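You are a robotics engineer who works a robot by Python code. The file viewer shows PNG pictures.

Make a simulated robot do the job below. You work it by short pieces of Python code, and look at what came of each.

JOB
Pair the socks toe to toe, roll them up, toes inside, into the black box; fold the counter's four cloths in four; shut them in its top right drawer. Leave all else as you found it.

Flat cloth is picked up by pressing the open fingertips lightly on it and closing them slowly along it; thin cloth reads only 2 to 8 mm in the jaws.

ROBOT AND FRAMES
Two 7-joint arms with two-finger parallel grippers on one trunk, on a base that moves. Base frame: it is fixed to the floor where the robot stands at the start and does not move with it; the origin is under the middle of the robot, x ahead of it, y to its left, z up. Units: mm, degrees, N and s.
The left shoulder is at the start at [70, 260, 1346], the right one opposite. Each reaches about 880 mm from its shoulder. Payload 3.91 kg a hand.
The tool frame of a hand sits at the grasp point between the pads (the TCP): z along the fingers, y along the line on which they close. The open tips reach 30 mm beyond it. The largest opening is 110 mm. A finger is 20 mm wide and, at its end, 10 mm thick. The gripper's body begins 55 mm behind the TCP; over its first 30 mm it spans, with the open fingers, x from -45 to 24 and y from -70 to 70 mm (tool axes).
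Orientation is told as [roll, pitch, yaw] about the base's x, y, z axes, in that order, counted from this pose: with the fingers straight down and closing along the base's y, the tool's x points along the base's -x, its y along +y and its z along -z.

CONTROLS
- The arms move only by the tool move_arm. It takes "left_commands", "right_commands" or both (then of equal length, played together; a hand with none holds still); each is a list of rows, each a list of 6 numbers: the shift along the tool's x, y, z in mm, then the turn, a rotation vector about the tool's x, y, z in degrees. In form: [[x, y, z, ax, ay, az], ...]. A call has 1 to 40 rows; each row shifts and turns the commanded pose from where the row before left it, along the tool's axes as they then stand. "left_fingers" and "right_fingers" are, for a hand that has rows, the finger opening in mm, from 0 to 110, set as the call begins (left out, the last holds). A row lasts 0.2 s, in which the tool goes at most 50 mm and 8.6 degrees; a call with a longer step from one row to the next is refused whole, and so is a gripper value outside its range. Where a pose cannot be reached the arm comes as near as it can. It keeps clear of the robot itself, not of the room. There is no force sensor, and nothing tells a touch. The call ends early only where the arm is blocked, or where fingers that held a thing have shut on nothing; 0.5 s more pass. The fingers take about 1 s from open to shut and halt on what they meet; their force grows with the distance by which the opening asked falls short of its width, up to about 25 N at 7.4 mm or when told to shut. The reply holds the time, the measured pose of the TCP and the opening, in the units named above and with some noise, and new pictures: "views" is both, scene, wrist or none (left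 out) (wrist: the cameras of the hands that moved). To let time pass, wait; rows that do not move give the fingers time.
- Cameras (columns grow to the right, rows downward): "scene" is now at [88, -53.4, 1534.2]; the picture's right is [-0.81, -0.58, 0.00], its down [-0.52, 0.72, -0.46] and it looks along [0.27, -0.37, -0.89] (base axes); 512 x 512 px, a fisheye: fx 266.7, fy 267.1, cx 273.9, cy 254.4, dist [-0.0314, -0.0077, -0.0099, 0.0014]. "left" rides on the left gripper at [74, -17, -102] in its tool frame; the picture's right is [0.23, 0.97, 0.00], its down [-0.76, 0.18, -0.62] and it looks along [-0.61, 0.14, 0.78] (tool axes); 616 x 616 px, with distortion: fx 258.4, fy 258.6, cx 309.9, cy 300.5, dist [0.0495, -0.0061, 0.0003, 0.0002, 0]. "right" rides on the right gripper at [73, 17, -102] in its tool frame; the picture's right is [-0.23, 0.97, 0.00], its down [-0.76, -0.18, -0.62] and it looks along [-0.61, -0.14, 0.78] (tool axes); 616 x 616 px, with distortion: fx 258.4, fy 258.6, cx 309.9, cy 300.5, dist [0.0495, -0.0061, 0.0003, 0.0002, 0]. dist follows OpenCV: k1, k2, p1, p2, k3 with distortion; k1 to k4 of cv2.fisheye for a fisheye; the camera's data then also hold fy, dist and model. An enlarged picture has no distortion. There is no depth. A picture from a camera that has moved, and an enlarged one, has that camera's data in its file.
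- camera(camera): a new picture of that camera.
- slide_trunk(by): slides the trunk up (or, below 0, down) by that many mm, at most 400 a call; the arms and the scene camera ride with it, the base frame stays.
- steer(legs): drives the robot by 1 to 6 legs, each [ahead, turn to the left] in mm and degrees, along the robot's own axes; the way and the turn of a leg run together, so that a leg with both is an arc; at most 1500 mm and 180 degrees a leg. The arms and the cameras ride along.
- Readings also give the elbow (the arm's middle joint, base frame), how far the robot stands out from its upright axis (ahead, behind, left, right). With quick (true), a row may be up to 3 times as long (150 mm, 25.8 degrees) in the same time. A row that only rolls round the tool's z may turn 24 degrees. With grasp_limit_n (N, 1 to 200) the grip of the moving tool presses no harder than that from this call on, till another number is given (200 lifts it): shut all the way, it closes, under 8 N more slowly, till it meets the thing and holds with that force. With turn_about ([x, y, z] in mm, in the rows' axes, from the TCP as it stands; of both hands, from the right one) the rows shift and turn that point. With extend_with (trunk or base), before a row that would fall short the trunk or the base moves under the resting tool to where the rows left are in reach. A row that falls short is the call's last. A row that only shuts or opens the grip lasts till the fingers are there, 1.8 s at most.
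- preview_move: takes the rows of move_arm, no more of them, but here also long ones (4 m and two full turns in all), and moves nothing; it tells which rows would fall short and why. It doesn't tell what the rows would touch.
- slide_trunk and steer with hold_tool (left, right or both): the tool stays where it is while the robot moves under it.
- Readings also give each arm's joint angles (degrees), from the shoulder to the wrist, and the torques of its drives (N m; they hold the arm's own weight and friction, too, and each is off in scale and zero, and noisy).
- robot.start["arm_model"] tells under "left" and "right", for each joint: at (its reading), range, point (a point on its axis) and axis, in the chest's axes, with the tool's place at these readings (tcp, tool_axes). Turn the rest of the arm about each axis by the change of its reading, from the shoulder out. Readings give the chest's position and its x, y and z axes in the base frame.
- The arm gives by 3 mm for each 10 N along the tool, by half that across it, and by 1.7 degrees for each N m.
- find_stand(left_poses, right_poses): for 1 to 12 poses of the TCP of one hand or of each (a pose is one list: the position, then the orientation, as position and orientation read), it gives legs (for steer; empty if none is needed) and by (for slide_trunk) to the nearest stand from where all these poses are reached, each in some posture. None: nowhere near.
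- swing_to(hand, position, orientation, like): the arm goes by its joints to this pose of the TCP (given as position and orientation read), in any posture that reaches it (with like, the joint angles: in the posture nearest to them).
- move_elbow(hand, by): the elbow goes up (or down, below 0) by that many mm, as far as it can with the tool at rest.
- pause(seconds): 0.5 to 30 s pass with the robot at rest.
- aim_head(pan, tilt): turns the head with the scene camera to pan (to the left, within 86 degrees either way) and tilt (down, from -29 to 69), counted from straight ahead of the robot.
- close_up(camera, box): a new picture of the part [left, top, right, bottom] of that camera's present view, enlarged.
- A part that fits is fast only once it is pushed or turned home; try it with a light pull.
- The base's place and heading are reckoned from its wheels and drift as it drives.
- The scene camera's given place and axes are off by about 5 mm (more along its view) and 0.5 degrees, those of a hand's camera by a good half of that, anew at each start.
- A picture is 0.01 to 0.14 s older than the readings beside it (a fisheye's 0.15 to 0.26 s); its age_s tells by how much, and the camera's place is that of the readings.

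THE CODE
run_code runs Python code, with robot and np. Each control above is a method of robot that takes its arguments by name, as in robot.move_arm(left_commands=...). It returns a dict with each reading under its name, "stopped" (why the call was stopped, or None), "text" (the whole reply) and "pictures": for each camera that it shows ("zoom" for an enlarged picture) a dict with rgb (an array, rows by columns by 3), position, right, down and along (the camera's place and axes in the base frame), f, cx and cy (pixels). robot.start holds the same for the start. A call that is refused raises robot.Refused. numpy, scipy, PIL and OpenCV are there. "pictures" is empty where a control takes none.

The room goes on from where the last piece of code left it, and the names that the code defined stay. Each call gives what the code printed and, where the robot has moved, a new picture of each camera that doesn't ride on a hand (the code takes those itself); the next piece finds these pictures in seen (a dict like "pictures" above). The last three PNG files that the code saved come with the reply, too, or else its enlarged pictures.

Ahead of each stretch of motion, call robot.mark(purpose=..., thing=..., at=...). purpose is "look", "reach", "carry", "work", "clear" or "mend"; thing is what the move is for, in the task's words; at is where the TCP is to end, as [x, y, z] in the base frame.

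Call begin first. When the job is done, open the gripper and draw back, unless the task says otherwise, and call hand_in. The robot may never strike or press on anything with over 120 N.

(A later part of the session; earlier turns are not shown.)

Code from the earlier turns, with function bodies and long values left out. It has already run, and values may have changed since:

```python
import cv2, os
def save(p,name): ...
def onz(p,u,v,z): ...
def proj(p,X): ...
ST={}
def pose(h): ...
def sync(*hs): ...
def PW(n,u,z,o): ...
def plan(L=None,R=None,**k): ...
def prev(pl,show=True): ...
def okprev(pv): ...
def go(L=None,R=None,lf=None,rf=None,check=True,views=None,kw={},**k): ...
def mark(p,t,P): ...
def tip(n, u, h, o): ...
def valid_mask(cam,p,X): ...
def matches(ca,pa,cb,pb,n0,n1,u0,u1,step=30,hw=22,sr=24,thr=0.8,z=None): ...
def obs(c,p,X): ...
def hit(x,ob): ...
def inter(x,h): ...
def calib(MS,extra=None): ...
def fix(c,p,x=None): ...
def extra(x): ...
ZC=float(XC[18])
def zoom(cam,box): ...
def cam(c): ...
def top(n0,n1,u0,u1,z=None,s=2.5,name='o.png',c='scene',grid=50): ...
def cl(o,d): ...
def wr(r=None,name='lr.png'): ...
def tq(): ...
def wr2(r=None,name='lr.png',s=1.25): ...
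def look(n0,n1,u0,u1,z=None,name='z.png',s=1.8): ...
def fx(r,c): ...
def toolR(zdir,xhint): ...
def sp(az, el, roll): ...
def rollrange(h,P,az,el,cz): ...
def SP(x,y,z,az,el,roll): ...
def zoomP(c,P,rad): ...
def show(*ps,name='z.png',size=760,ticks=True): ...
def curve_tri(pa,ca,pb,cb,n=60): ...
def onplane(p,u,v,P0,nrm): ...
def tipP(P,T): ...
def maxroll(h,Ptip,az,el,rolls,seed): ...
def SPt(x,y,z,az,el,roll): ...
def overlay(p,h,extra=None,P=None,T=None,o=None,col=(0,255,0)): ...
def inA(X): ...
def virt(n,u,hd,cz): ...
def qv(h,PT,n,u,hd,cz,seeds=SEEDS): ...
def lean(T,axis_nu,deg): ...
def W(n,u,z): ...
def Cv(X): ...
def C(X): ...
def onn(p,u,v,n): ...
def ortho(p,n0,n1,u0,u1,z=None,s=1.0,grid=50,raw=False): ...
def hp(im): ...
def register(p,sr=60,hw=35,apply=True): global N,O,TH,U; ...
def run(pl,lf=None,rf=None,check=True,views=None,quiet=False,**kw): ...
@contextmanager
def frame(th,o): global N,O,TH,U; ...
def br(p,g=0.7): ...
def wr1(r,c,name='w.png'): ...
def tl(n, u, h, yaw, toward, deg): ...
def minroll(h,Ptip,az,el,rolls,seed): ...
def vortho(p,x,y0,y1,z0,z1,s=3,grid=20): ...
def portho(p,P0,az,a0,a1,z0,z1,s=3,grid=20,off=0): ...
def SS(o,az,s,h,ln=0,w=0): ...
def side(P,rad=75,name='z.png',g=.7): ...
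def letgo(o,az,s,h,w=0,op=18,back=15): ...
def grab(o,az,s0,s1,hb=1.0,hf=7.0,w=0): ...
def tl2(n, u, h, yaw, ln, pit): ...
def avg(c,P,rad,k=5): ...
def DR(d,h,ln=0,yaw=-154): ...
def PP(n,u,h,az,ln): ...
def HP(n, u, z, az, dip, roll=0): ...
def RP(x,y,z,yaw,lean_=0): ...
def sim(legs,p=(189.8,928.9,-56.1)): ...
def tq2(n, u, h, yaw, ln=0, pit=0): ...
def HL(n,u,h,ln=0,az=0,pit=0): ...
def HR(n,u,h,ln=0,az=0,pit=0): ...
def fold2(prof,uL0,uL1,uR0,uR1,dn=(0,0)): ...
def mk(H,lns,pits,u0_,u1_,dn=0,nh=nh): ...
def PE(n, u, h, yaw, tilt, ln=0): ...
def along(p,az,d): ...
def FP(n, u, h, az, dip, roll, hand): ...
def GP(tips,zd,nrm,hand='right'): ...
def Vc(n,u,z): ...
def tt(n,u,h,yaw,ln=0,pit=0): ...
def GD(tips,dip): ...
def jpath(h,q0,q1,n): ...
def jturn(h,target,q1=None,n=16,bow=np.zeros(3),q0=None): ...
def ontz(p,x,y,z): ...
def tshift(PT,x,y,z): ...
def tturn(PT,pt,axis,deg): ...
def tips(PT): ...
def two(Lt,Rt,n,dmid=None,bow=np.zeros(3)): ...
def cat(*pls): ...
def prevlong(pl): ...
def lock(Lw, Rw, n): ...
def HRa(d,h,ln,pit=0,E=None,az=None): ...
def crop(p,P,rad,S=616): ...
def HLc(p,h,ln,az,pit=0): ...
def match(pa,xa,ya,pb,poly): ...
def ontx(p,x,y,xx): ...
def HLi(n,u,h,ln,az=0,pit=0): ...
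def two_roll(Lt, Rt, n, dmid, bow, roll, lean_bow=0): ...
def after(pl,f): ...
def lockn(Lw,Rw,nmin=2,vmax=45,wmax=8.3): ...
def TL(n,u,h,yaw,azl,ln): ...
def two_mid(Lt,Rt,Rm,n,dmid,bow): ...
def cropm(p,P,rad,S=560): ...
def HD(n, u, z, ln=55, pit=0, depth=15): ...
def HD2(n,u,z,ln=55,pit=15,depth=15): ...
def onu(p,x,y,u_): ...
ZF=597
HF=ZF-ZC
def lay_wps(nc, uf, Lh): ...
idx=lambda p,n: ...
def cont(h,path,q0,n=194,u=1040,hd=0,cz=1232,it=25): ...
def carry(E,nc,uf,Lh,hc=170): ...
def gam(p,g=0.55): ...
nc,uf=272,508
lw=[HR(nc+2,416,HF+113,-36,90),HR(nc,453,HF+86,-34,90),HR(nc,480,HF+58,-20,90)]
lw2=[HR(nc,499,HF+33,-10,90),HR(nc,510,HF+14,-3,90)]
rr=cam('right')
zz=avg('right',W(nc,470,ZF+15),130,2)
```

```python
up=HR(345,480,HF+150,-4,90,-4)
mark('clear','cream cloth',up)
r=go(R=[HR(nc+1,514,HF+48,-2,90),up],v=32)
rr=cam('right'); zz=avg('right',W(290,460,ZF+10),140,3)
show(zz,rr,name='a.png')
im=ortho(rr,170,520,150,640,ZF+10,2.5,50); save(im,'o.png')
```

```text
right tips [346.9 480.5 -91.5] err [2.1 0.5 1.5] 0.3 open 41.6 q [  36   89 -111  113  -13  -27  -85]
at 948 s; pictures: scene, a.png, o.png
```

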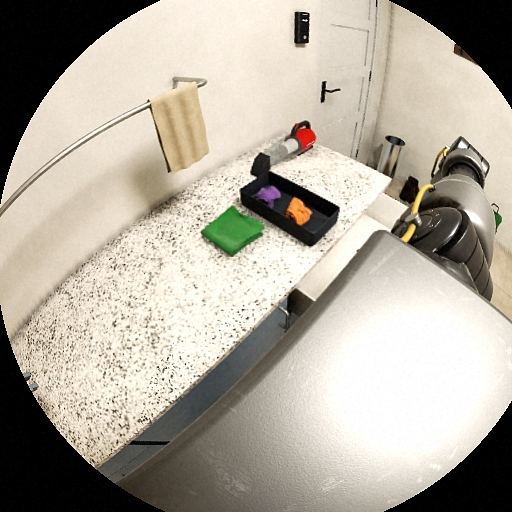

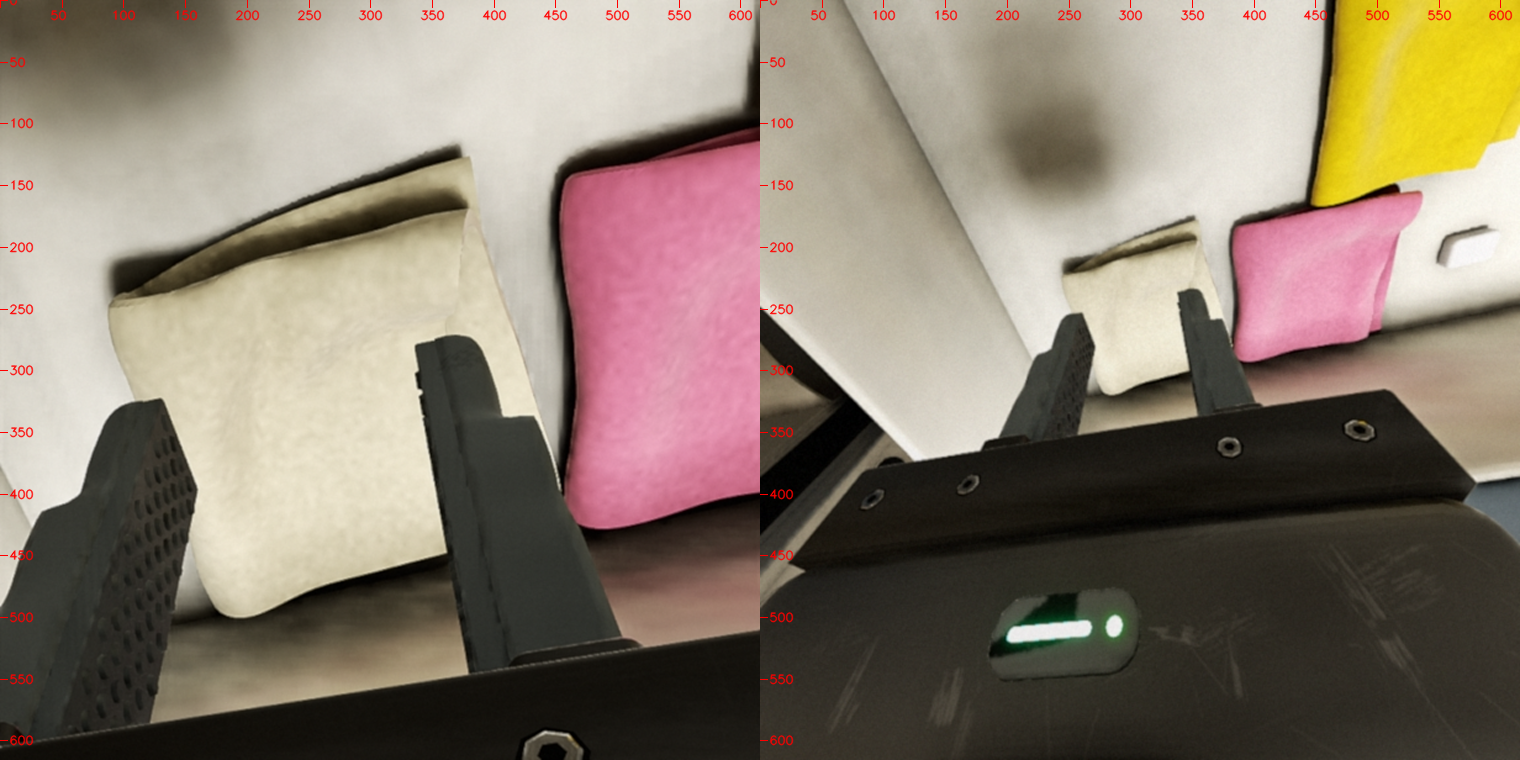

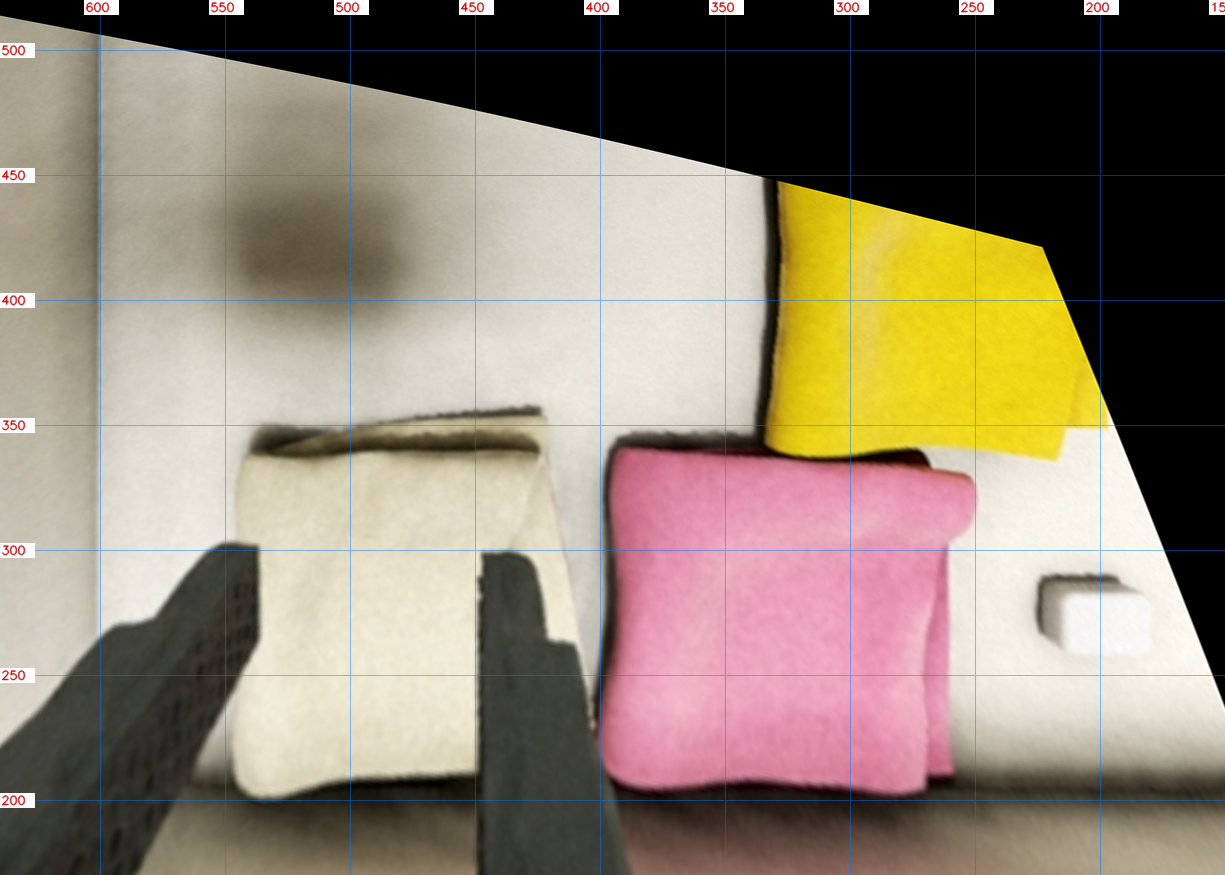

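```python
p=cam('scene'); l=cam('left')
PL,TLl=pose('left')
print(proj(p,PL+TLl@np.array([74,-17,-102.])),proj(p,PL), C(PL+TLl@np.array([74,-17,-102.])),C(p['position']))
print(Cv(TLl[:,0]),Cv(TLl[:,1]),Cv(TLl[:,2]))
show(p,l,name='a.png')
```

```text
[  9.  418.3] [ 27.8 386.8] [ 582.6 1425.1 1185. ] [ 310.1  979.6 1486.4]
[-0.   1.  -0.2] [0.9 0.1 0.5] [ 0.5 -0.2 -0.9]
at 948 s; pictures: a.png
```

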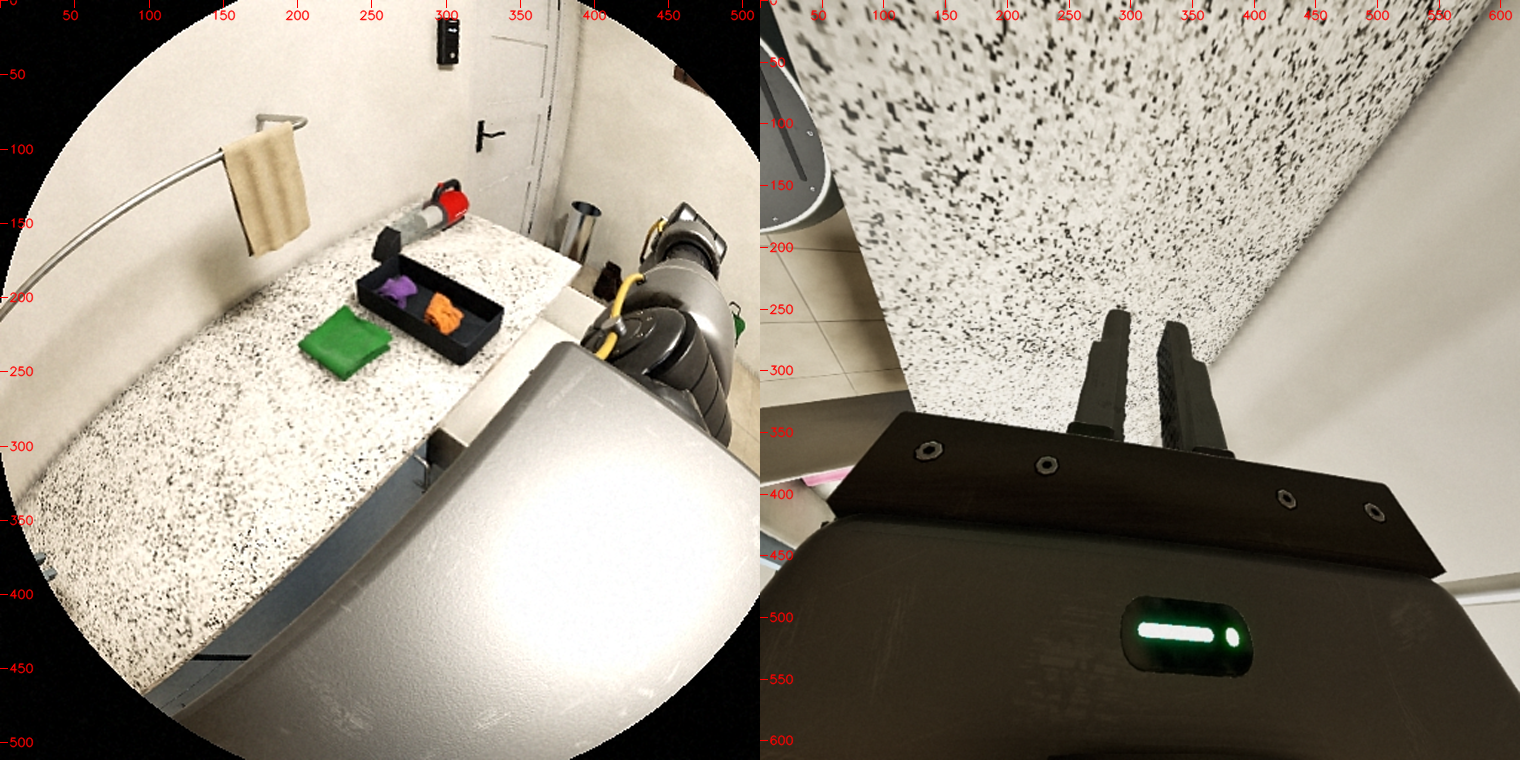

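```python
E=(800,709);AZ=90
pre=HRa(20,55,-8)
fw=[HR(400,460,20,-3,90,-8),HR(505,460,125,0,90,-12),HR(655,540,125,0,90,-18),HR(765,640,85,-4,90,-8),pre]
pl=plan(R=fw,v=45,w=8); pv=prev(pl)
bk=[HRa(40,4,-8),HR(798,665,50,-8,90),HR(775,650,125,-5,90,-10),HR(720,610,195,0,90,-18),HR(650,540,215,0,90,-20),HR(550,440,215,0,90,-20),HR(440,380,160,-12,90,-14),HR(420,350,30,-28,90,-12),HR(430,350,HF+160,-35,90,-10),HR(432,420,HF+85,-32,90,-10),HR(436,480,HF+13,-8,90,-4)]
pl1=plan(R=fw,nrows=13); pl2=after(pl1,lambda:plan(R=bk,nrows=27)); pv2=prev(cat(pl1,pl2))
assert okprev(pv) and okprev(pv2)
mark('reach','green cloth',HRa(20,4,-8))
r=run(pl,rf=58)
zz=avg('right',W(800,640,ZC+8),150,2)
im=ortho(zz,700,900,530,750,ZC+10,4,20)
z2=avg('scene',W(800,640,ZC+8),170,3)
im2=ortho(z2,700,900,530,750,ZC+10,4,20)
save(np.hstack([im,im2]),'o.png')
```

```text
18 rows: every row is in reach
40 rows: every row is in reach
  right tips [801.2 689.2  56.9] err [1.2 0.2 1.9] 0.2 open 57.6 q [  90   28 -115   68  -72    3  -49]
at 952 s; pictures: scene, o.png
```

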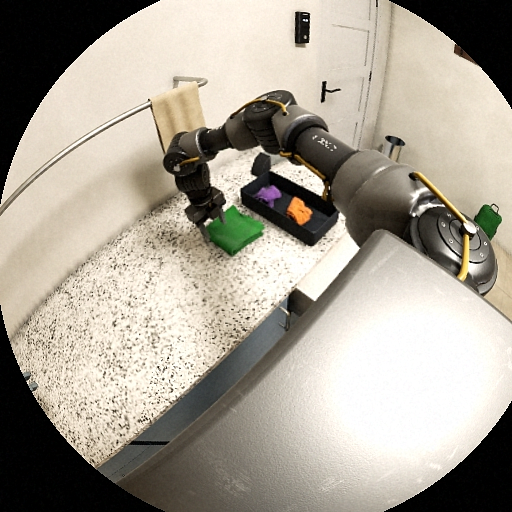

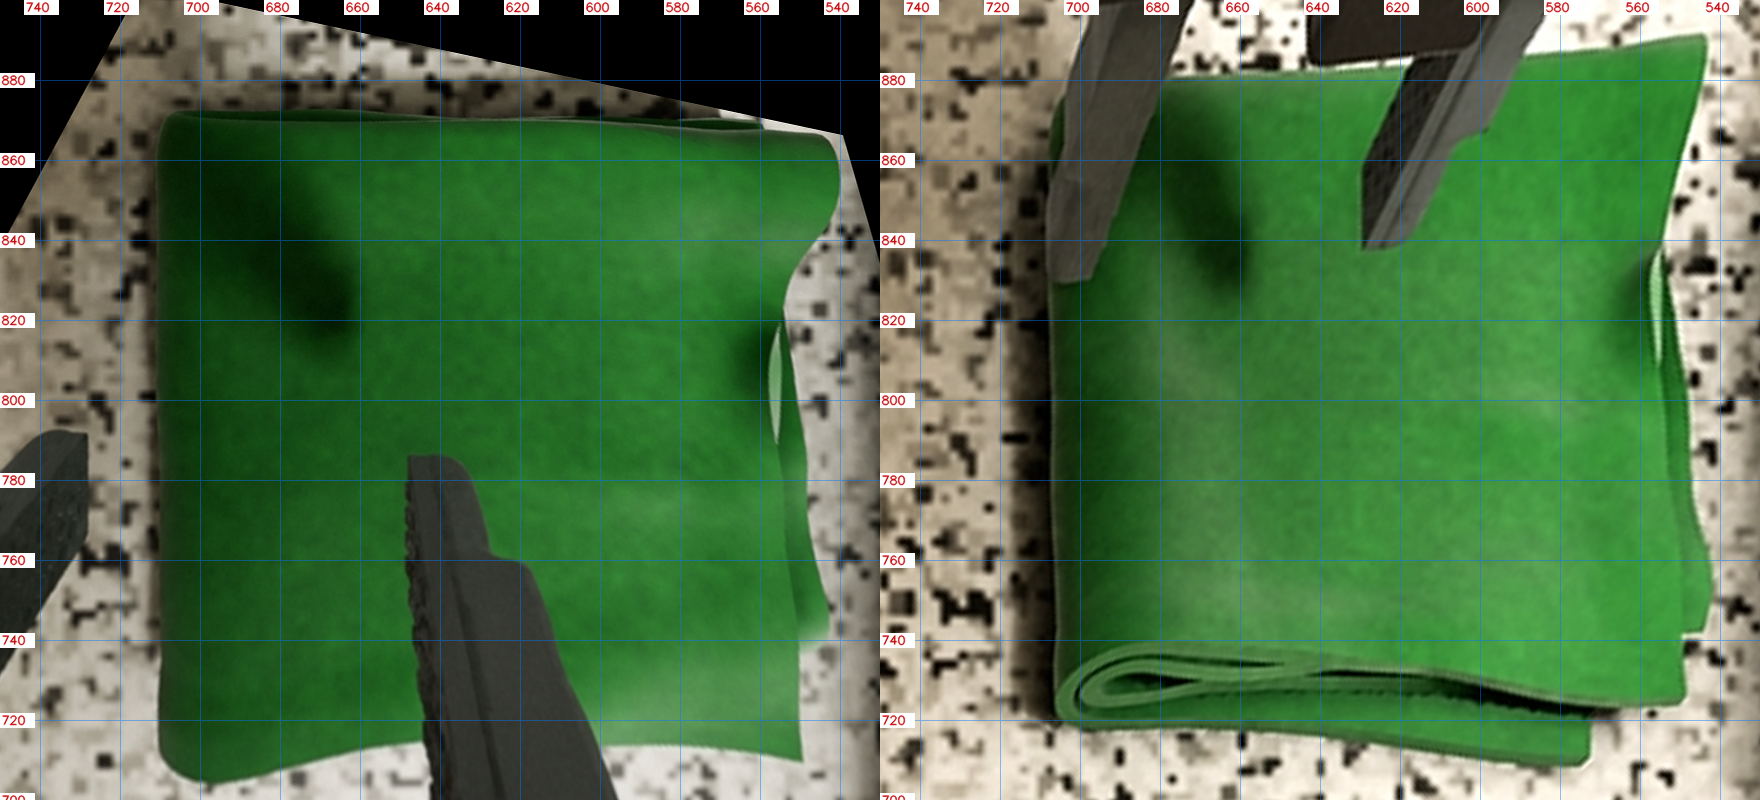

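```python
E=(794,709);AZ=90
r=go(R=[HRa(20,25,-8),HRa(20,4.2,-8)],nrows=4)
rr=avg('right',W(794,685,ZC+8),80,2); zz=avg('scene',W(780,680,ZC+15),100,2)
show(zz,rr,name='a.png'); print(ST['right_joint torques'])
```

```text
right tips [796.3 689.6   6.9] err [2.3 0.7 2.7] 0.2 open 57.6 q [  85   26 -116   64  -68    1  -50]
[21.76, 0.79, 4.74, -0.83, 0.19, -0.13, -0.06]
at 953 s; pictures: scene, a.png
```

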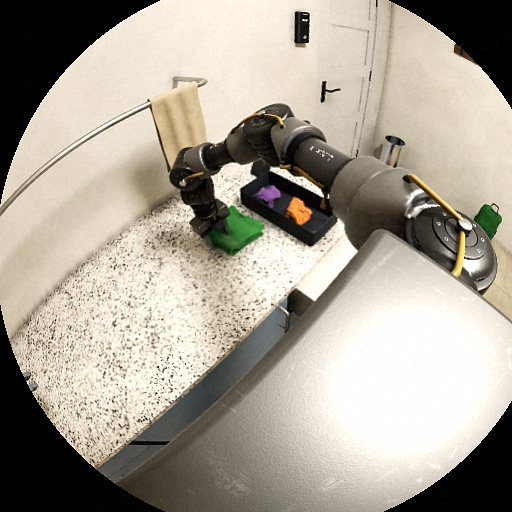

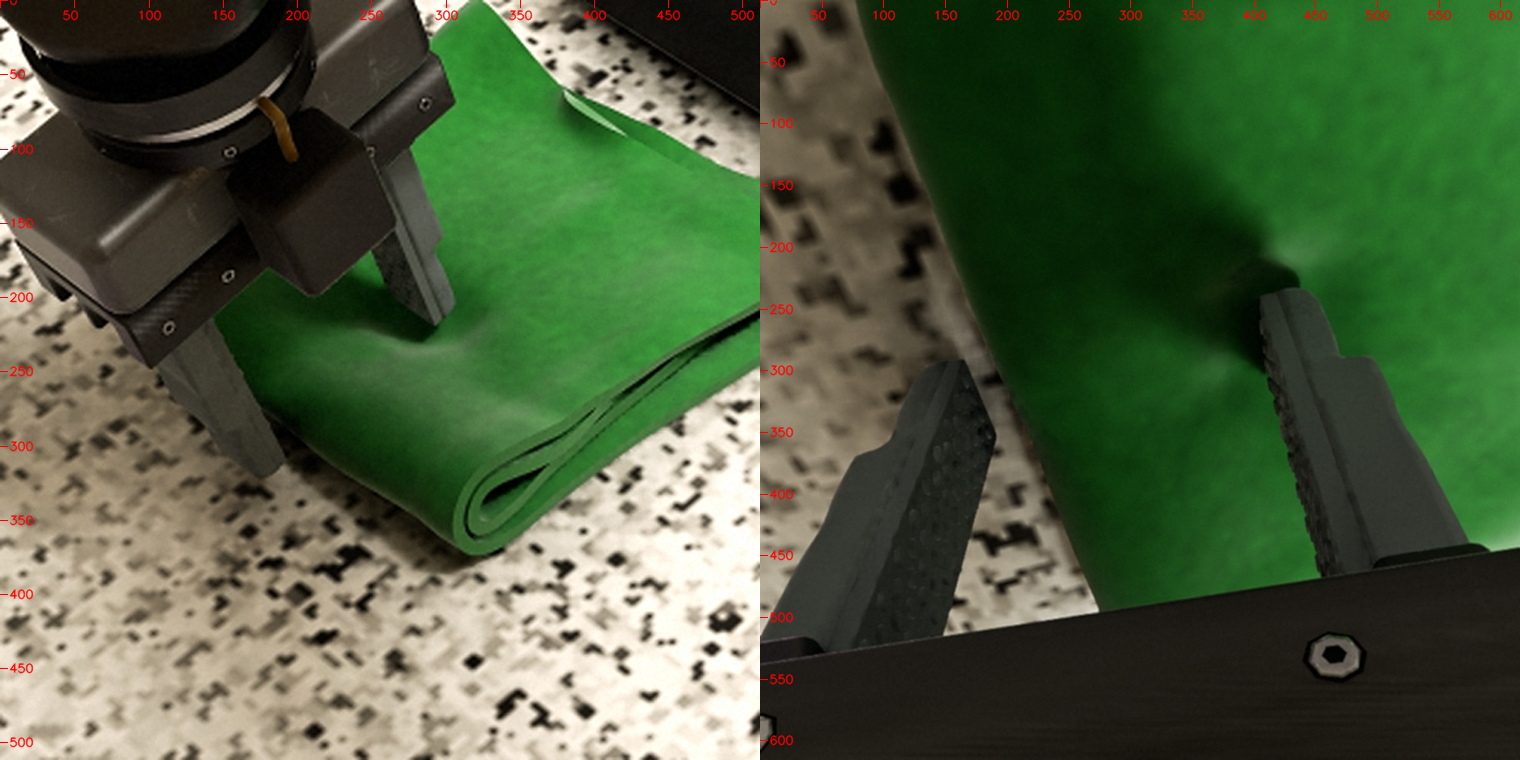

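```python
mark('reach','green cloth',HRa(40,3.5,-8))
r=go(R=[HRa(40,3.5,-8)],rf=0,nrows=5,kw=dict(grasp_limit_n=20))
rr=avg('right',W(794,650,ZC+15),110,2); zz=avg('scene',W(785,645,ZC+15),120,2)
show(zz,rr,name='a.png'); print(ST['right_joint torques'])
```

```text
right tips [796.8 668.9   8.2] err [ 2.8 -0.   4.7] 0.2 open 17.6 q [  85   28 -116   63  -67    2  -53]
[18.66, 0.05, 3.84, -0.78, 0.07, 0.15, -0.08]
at 955 s; pictures: scene, a.png
```

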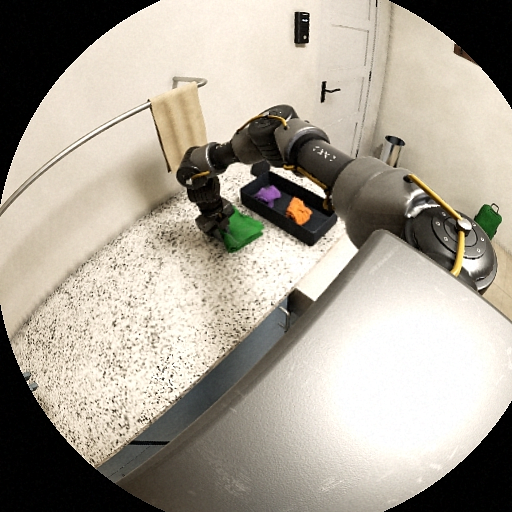

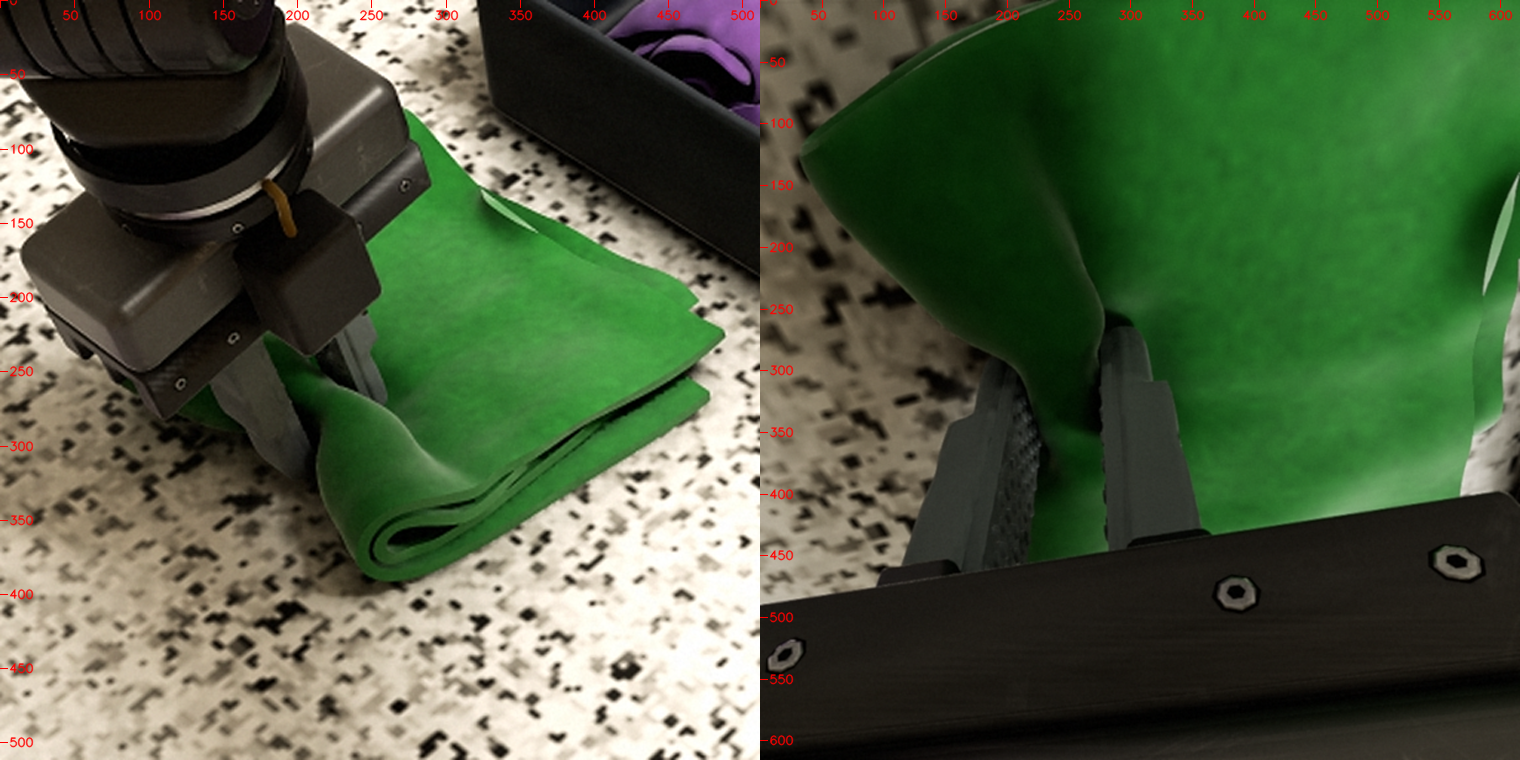

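```python
wps=[HR(792,656,50,-8,90),HR(778,635,122,-5,90,-9),HR(735,620,190,-1,90,-17)]
mark('carry','green cloth',HR(436,480,HF+13,-8,90,-4))
r=go(R=wps,v=28)
rr=cam('right'); zz=avg('scene',W(735,620,ZC+125),170,2)
show(zz,rr,name='a.png')
```

```text
right tips [737.2 619.6 194. ] err [ 2.2 -0.3  1.1] 0.2 open 14.4 q [ 106   59 -108  108  -73   -6  -42]
at 960 s; pictures: scene, a.png
```

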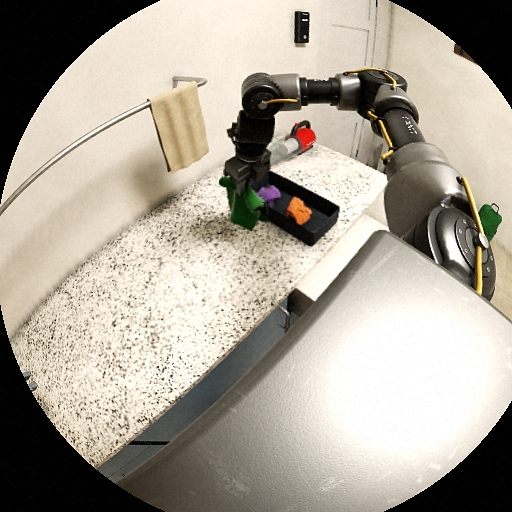

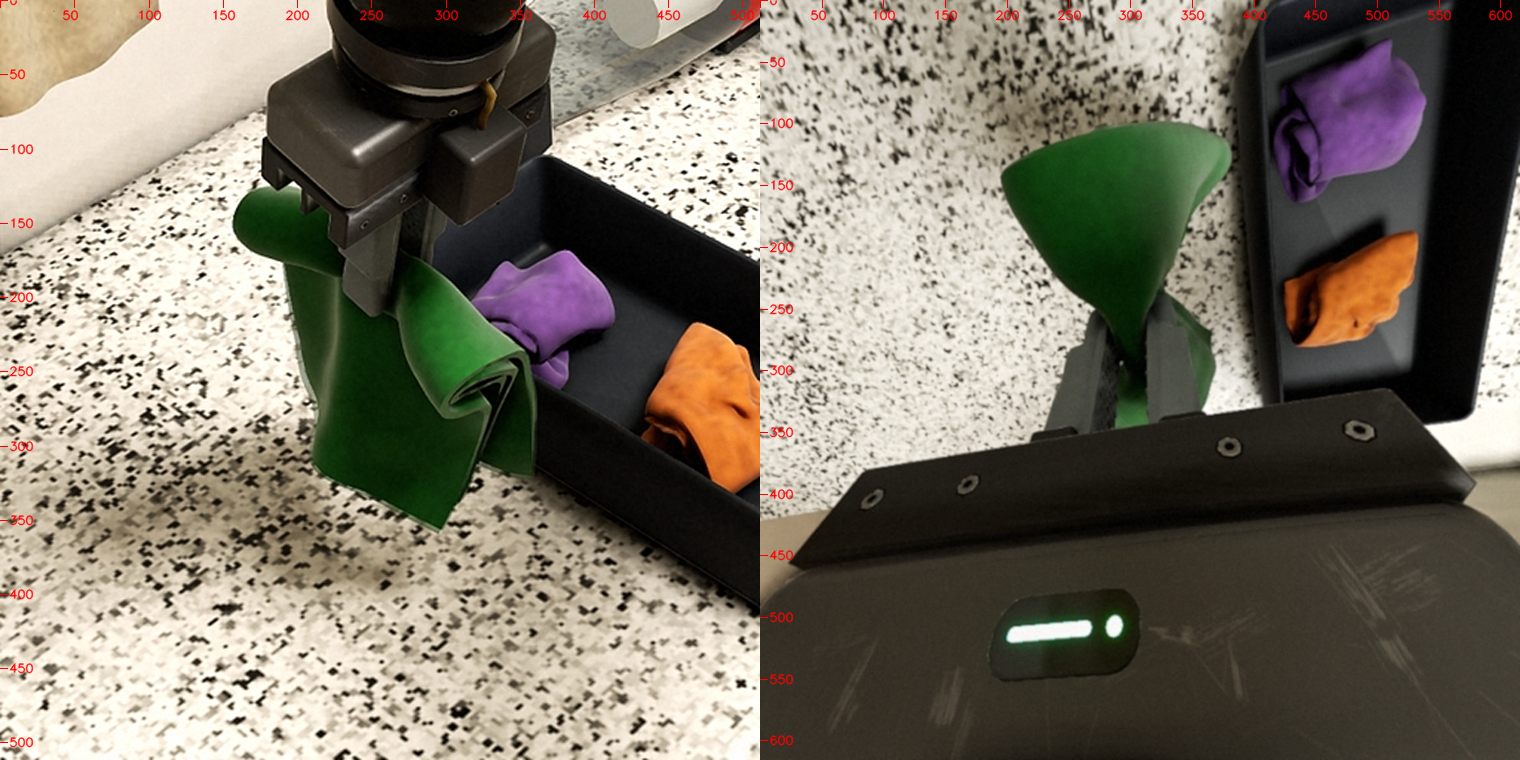

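```python
for px in [(297,356),(357,320),(212,315),(157,150),(298,280)]:
    print(px,[ (onu(zz,*px,uu)-[0,0,ZC]).round() for uu in (580,600,620,640)])
P,T=pose('right'); print(proj(zz,P+T@np.array([73,17,-102.])), C(P+T@np.array([73,17,-102.])))
wps=[HR(660,545,215,0,90,-20),HR(550,440,215,0,90,-20),HR(440,385,165,-12,90,-14),HR(412,360,30,-28,90,-12),HR(425,352,HF+165,-35,90,-11)]
lw=[HR(430,372,HF+128,-35,90,-10),HR(433,425,HF+82,-32,90,-10),HR(436,463,HF+42,-22,90,-7),HR(437,484,HF+13,-8,90,-4)]
pl=plan(R=wps,v=38,w=7); pl2=after(pl,lambda:plan(R=lw,nrows=9)); pv2=prev(cat(pl,pl2))
for PT in pl['right'][-8:]+pl2['right']:
    P,T=PT; print((C(P+30*T[:,2])-[0,0,ZC]).round(), [C(P+T@np.array(x,float)).round() for x in ([95,17,-85],[95,17,-125])])
```

```text
(297, 356) [array([761., 580., -11.]), array([739., 600.,  22.]), array([716., 620.,  55.]), array([694., 640.,  88.])]
(357, 320) [array([691., 580.,  80.]), array([672., 600., 108.]), array([653., 620., 136.]), array([634., 640., 164.])]
(212, 315) [array([870., 580., -34.]), array([842., 600.,  -0.]), array([814., 620.,  34.]), array([786., 640.,  68.])]
(157, 150) [array([901., 580., 128.]), array([872., 600., 154.]), array([842., 620., 180.]), array([812., 640., 205.])]
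(298, 280) [array([751., 580.,  82.]), array([729., 600., 110.]), array([707., 620., 139.]), array([685., 640., 167.])]
[213.  -48.4] [ 768.6  605.4 1182.5]
29 rows: every row is in reach
[430. 376. 121.] [array([ 496.,  395., 1095.]), array([ 488.,  407., 1132.])]
[423. 370.  86.] [array([ 491.,  397., 1059.]), array([ 483.,  411., 1095.])]
[417. 364.  55.] [array([ 486.,  398., 1024.]), array([ 478.,  415., 1060.])]
[413. 359.  25.] [array([483., 399., 992.]), array([ 476.,  418., 1027.])]
[416. 357.  -3.] [array([487., 401., 963.]), array([480., 421., 997.])]
[419. 356. -29.] [array([491., 402., 935.]), array([484., 423., 969.])]
[422. 354. -53.] [array([495., 403., 909.]), array([488., 425., 942.])]
[425. 352. -77.] [array([498., 404., 884.]), array([492., 427., 916.])]
[427. 362. -95.] [array([502., 414., 865.]), array([496., 437., 897.])]
[ 430.  374. -116.] [array([506., 426., 844.]), array([500., 449., 876.])]
[ 431.  396. -135.] [array([507., 445., 826.]), array([501., 468., 859.])]
[ 433.  421. -156.] [array([508., 468., 806.]), array([502., 489., 839.])]
[ 435.  444. -181.] [array([512., 481., 783.]), array([507., 499., 818.])]
[ 436.  464. -202.] [array([517., 490., 762.]), array([512., 504., 799.])]
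[ 436.  472. -213.] [array([519., 487., 752.]), array([516., 498., 790.])]
[ 437.  478. -222.] [array([522., 485., 742.]), array([518., 493., 781.])]
[ 437.  484. -230.] [array([524., 483., 733.]), array([521., 489., 773.])]
at 960 s; pictures: scene
```

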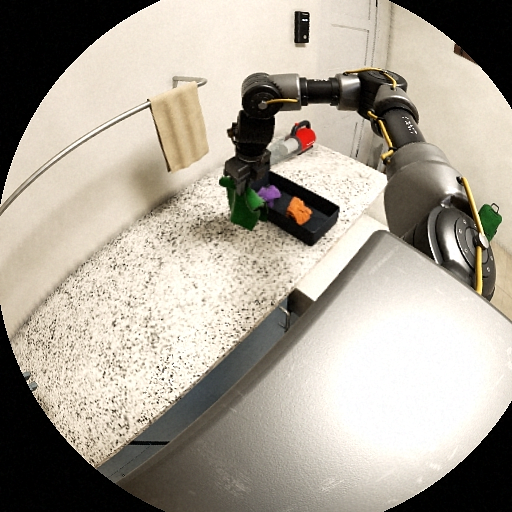

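```python
P,T=pose('right'); pc=P+T@np.array([73,17,-102.])
z3=avg('scene',pc,90,4)
im=z3['rgb'].copy()
for x,col in (([73,17,-102],(255,0,0)),([95,17,-102],(0,0,255)),([110,17,-102],(0,160,0)),([95,17,-130],(0,0,255)),([95,17,-80],(0,0,255))):
    q=proj(z3,P+T@np.array(x,float)); cv2.circle(im,(int(q[0]),int(q[1])),3,col,-1)
z4=dict(z3); z4['rgb']=im
show(z4,name='a.png')
```

```text
at 960 s; pictures: a.png
```

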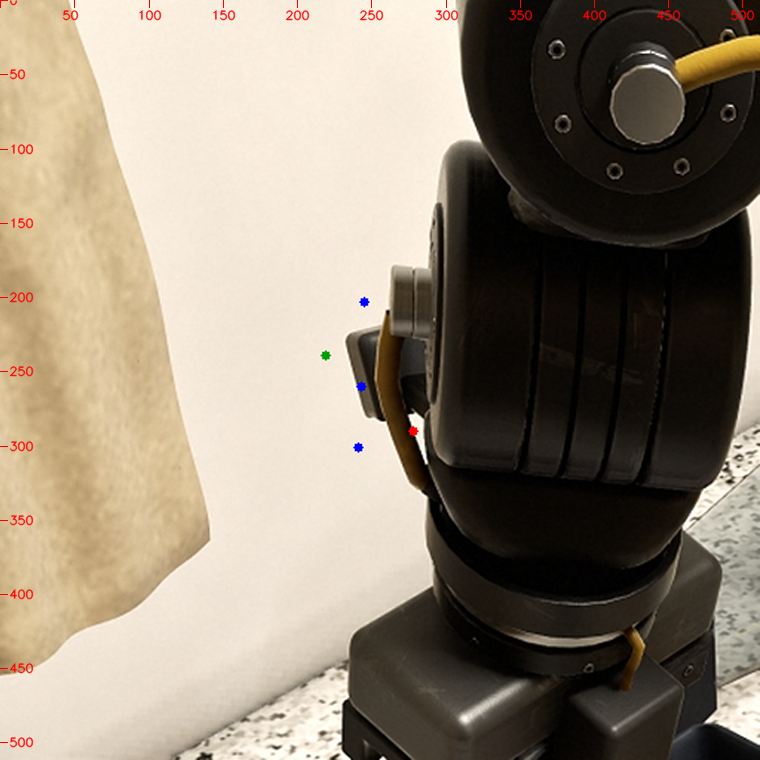

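```python
wps=[HR(660,545,220,0,90,-20),HR(550,440,220,0,90,-20),HR(440,385,172,-12,90,-14),HR(408,362,30,-28,90,-13),HR(424,356,HF+168,-35,90,-12)]
lw=[HR(429,376,HF+130,-35,90,-12),HR(432,428,HF+84,-32,90,-12),HR(435,465,HF+44,-22,90,-10),HR(436,485,HF+14,-8,90,-6)]
pl=plan(R=wps,v=38,w=7); pl2=after(pl,lambda:plan(R=lw,nrows=9)); pv2=prev(cat(pl,pl2)); assert okprev(pv2)
mark('carry','green cloth',lw[-1])
r=run(pl)
rr=cam('right'); zz=avg('scene',W(490,420,ZC+20),130,3)
show(zz,rr,name='a.png'); print(C(ST['right_elbow']))
```

```text
29 rows: every row is in reach
  right tips [426.3 357.3 -72.4] err [2.2 1.1 1.4] 0.5 open 13.2 q [  54   83 -124  104  -14  -54  -80]
[ 306.3  408.  1235. ]
at 966 s; pictures: scene, a.png
```

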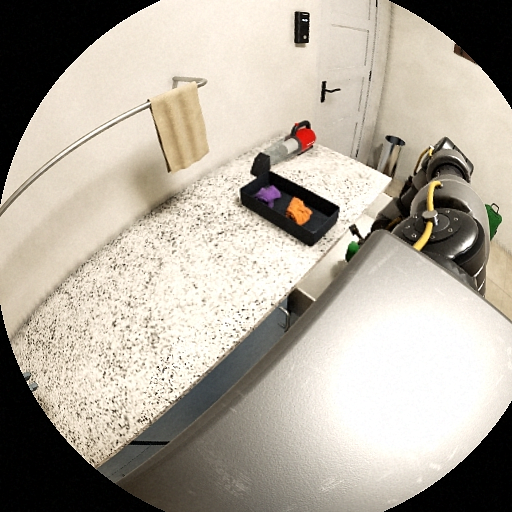

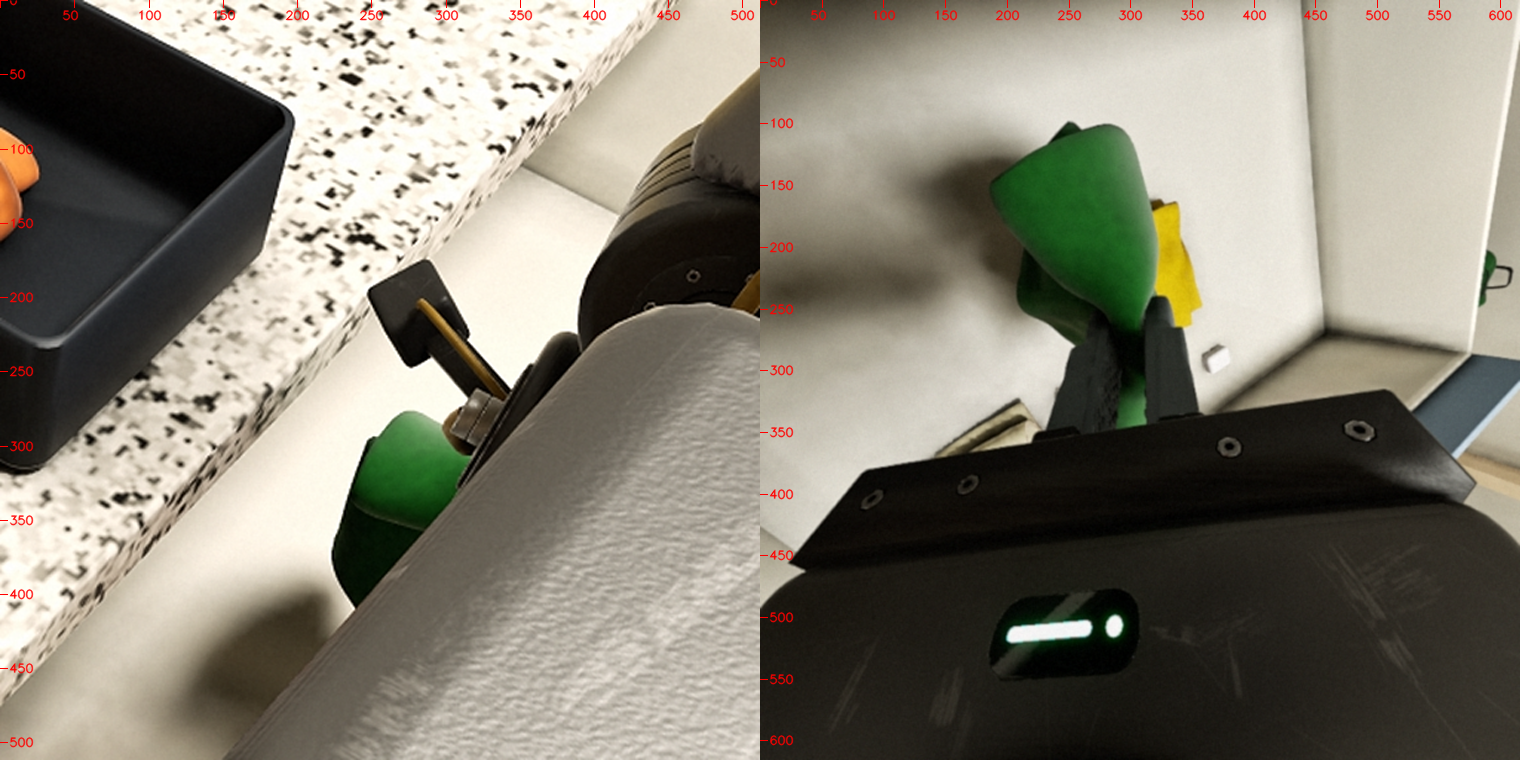

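```python
P,T=pose('right'); print('cam',C(P+T@np.array([73,17,-102.])))
for px in [(248,195),(289,176)]: print(px,[C(onz(zz,*px,z)).round() for z in (890,905,920)])
for px in [(160,303),(330,128)]: print('edge',C(onz(zz,*px,ZC)).round())
for px in [(210,240),(250,100),(290,102),(255,275),(213,200)]:
    print(px,[ (C(onz(rr,*px,ZF+hh))-[0,0,ZF]).round() for hh in (20,35,50,70)])
z5=avg('right',W(430,380,ZF+50),150,3); show(gam(z5),name='a.png')
```

```text
cam [472.7 418.4 899.3]
(248, 195) [array([505., 401., 890.]), array([500., 416., 905.]), array([496., 430., 920.])]
(289, 176) [array([496., 374., 890.]), array([491., 390., 905.]), array([487., 405., 920.])]
edge [515. 454. 841.]
edge [514. 274. 841.]
(210, 240) [array([440., 379.,  20.]), array([442., 381.,  35.]), array([443., 383.,  50.]), array([445., 385.,  70.])]
(250, 100) [array([537., 284.,  20.]), array([534., 291.,  35.]), array([530., 298.,  50.]), array([525., 307.,  70.])]
(290, 102) [array([527., 243.,  20.]), array([524., 252.,  35.]), array([521., 261.,  50.]), array([517., 273.,  70.])]
(255, 275) [array([387., 354.,  20.]), array([391., 357.,  35.]), array([396., 360.,  50.]), array([402., 364.,  70.])]
(213, 200) [array([472., 358.,  20.]), array([472., 361.,  35.]), array([472., 364.,  50.]), array([472., 368.,  70.])]
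at 966 s; pictures: a.png
```

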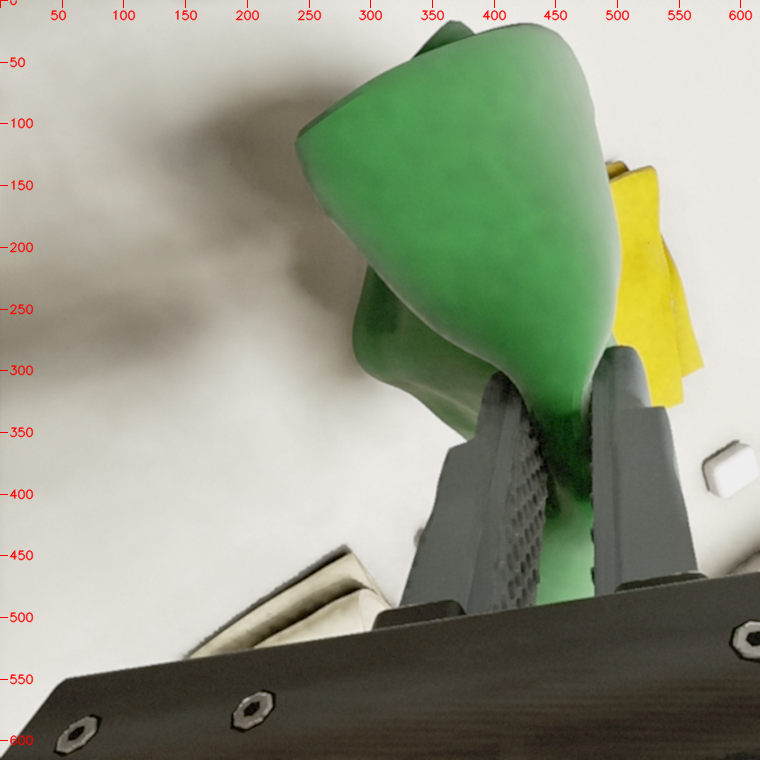

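```python
lw=[HR(425,354,HF+136,-35,90,-12),HR(427,402,HF+104,-35,90,-12),HR(430,443,HF+70,-30,90,-12)]
r=go(R=lw,nrows=8)
rr=cam('right'); z5=avg('right',W(435,400,ZF+30),150,3); zz=avg('scene',W(470,430,ZF+80),150,3)
show(zz,gam(z5,.7),name='a.png')
```

```text
right tips [ 432.2  445.  -169.9] err [2.1 2.  1.7] 0.1 open 13.2 q [  40   66 -119   96  -11  -57  -71]
at 968 s; pictures: scene, a.png
```

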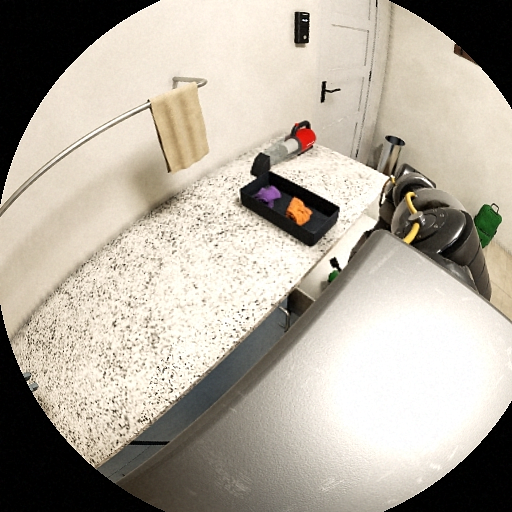

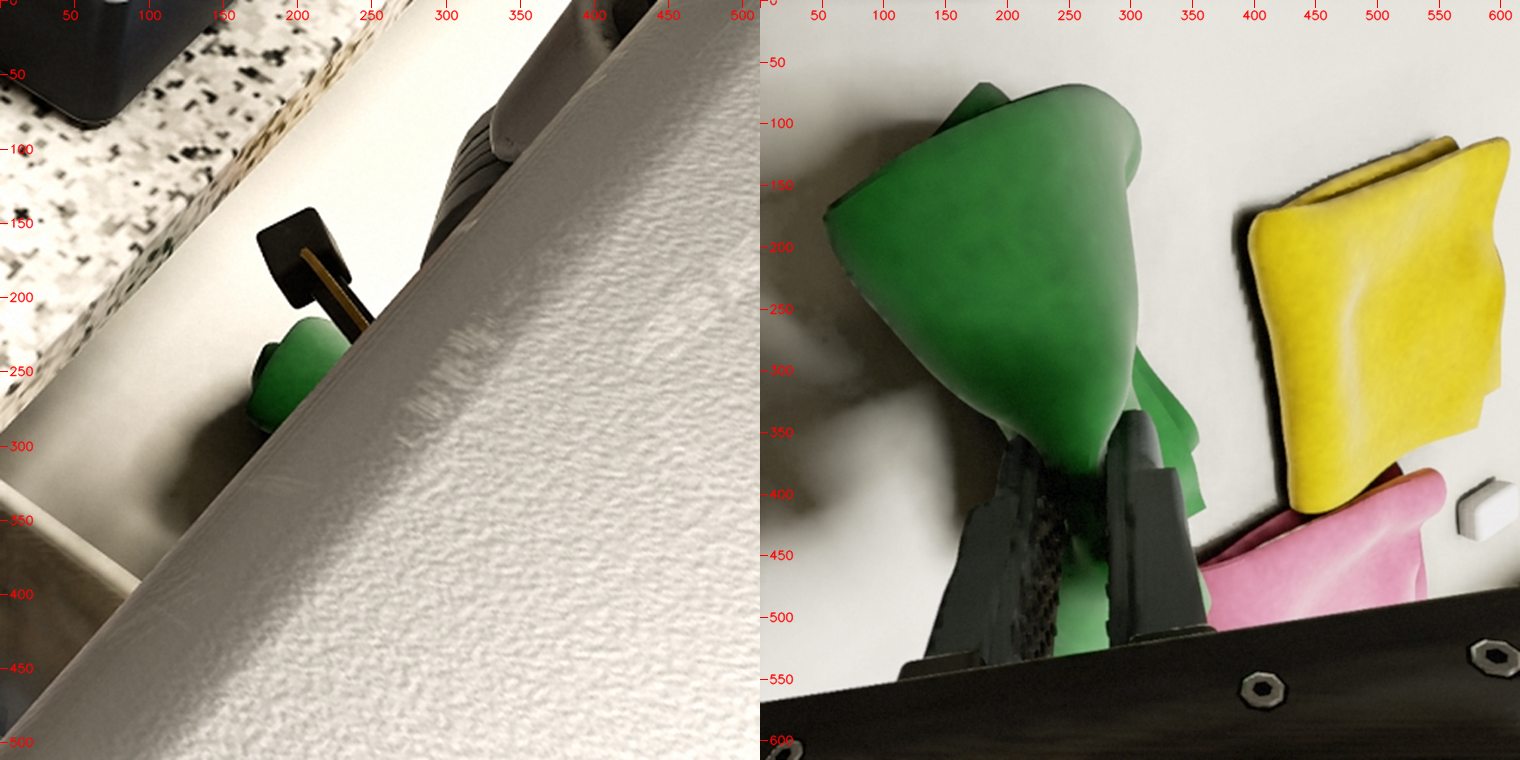

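```python
lw2=[HR(432,472,HF+42,-20,90,-10),HR(433,492,HF+14,-6,90,-3)]
r=go(R=lw2,nrows=7)
rr=cam('right'); z5=avg('right',W(435,440,ZF+15),150,3)
show(gam(z5,.7),gam(rr,.7),name='a.png')
```

```text
right tips [ 434.6  494.  -228.3] err [1.7 1.9 0.9] 0.4 open 12.8 q [  40   63 -118   84  -14  -21  -74]
at 970 s; pictures: scene, a.png
```

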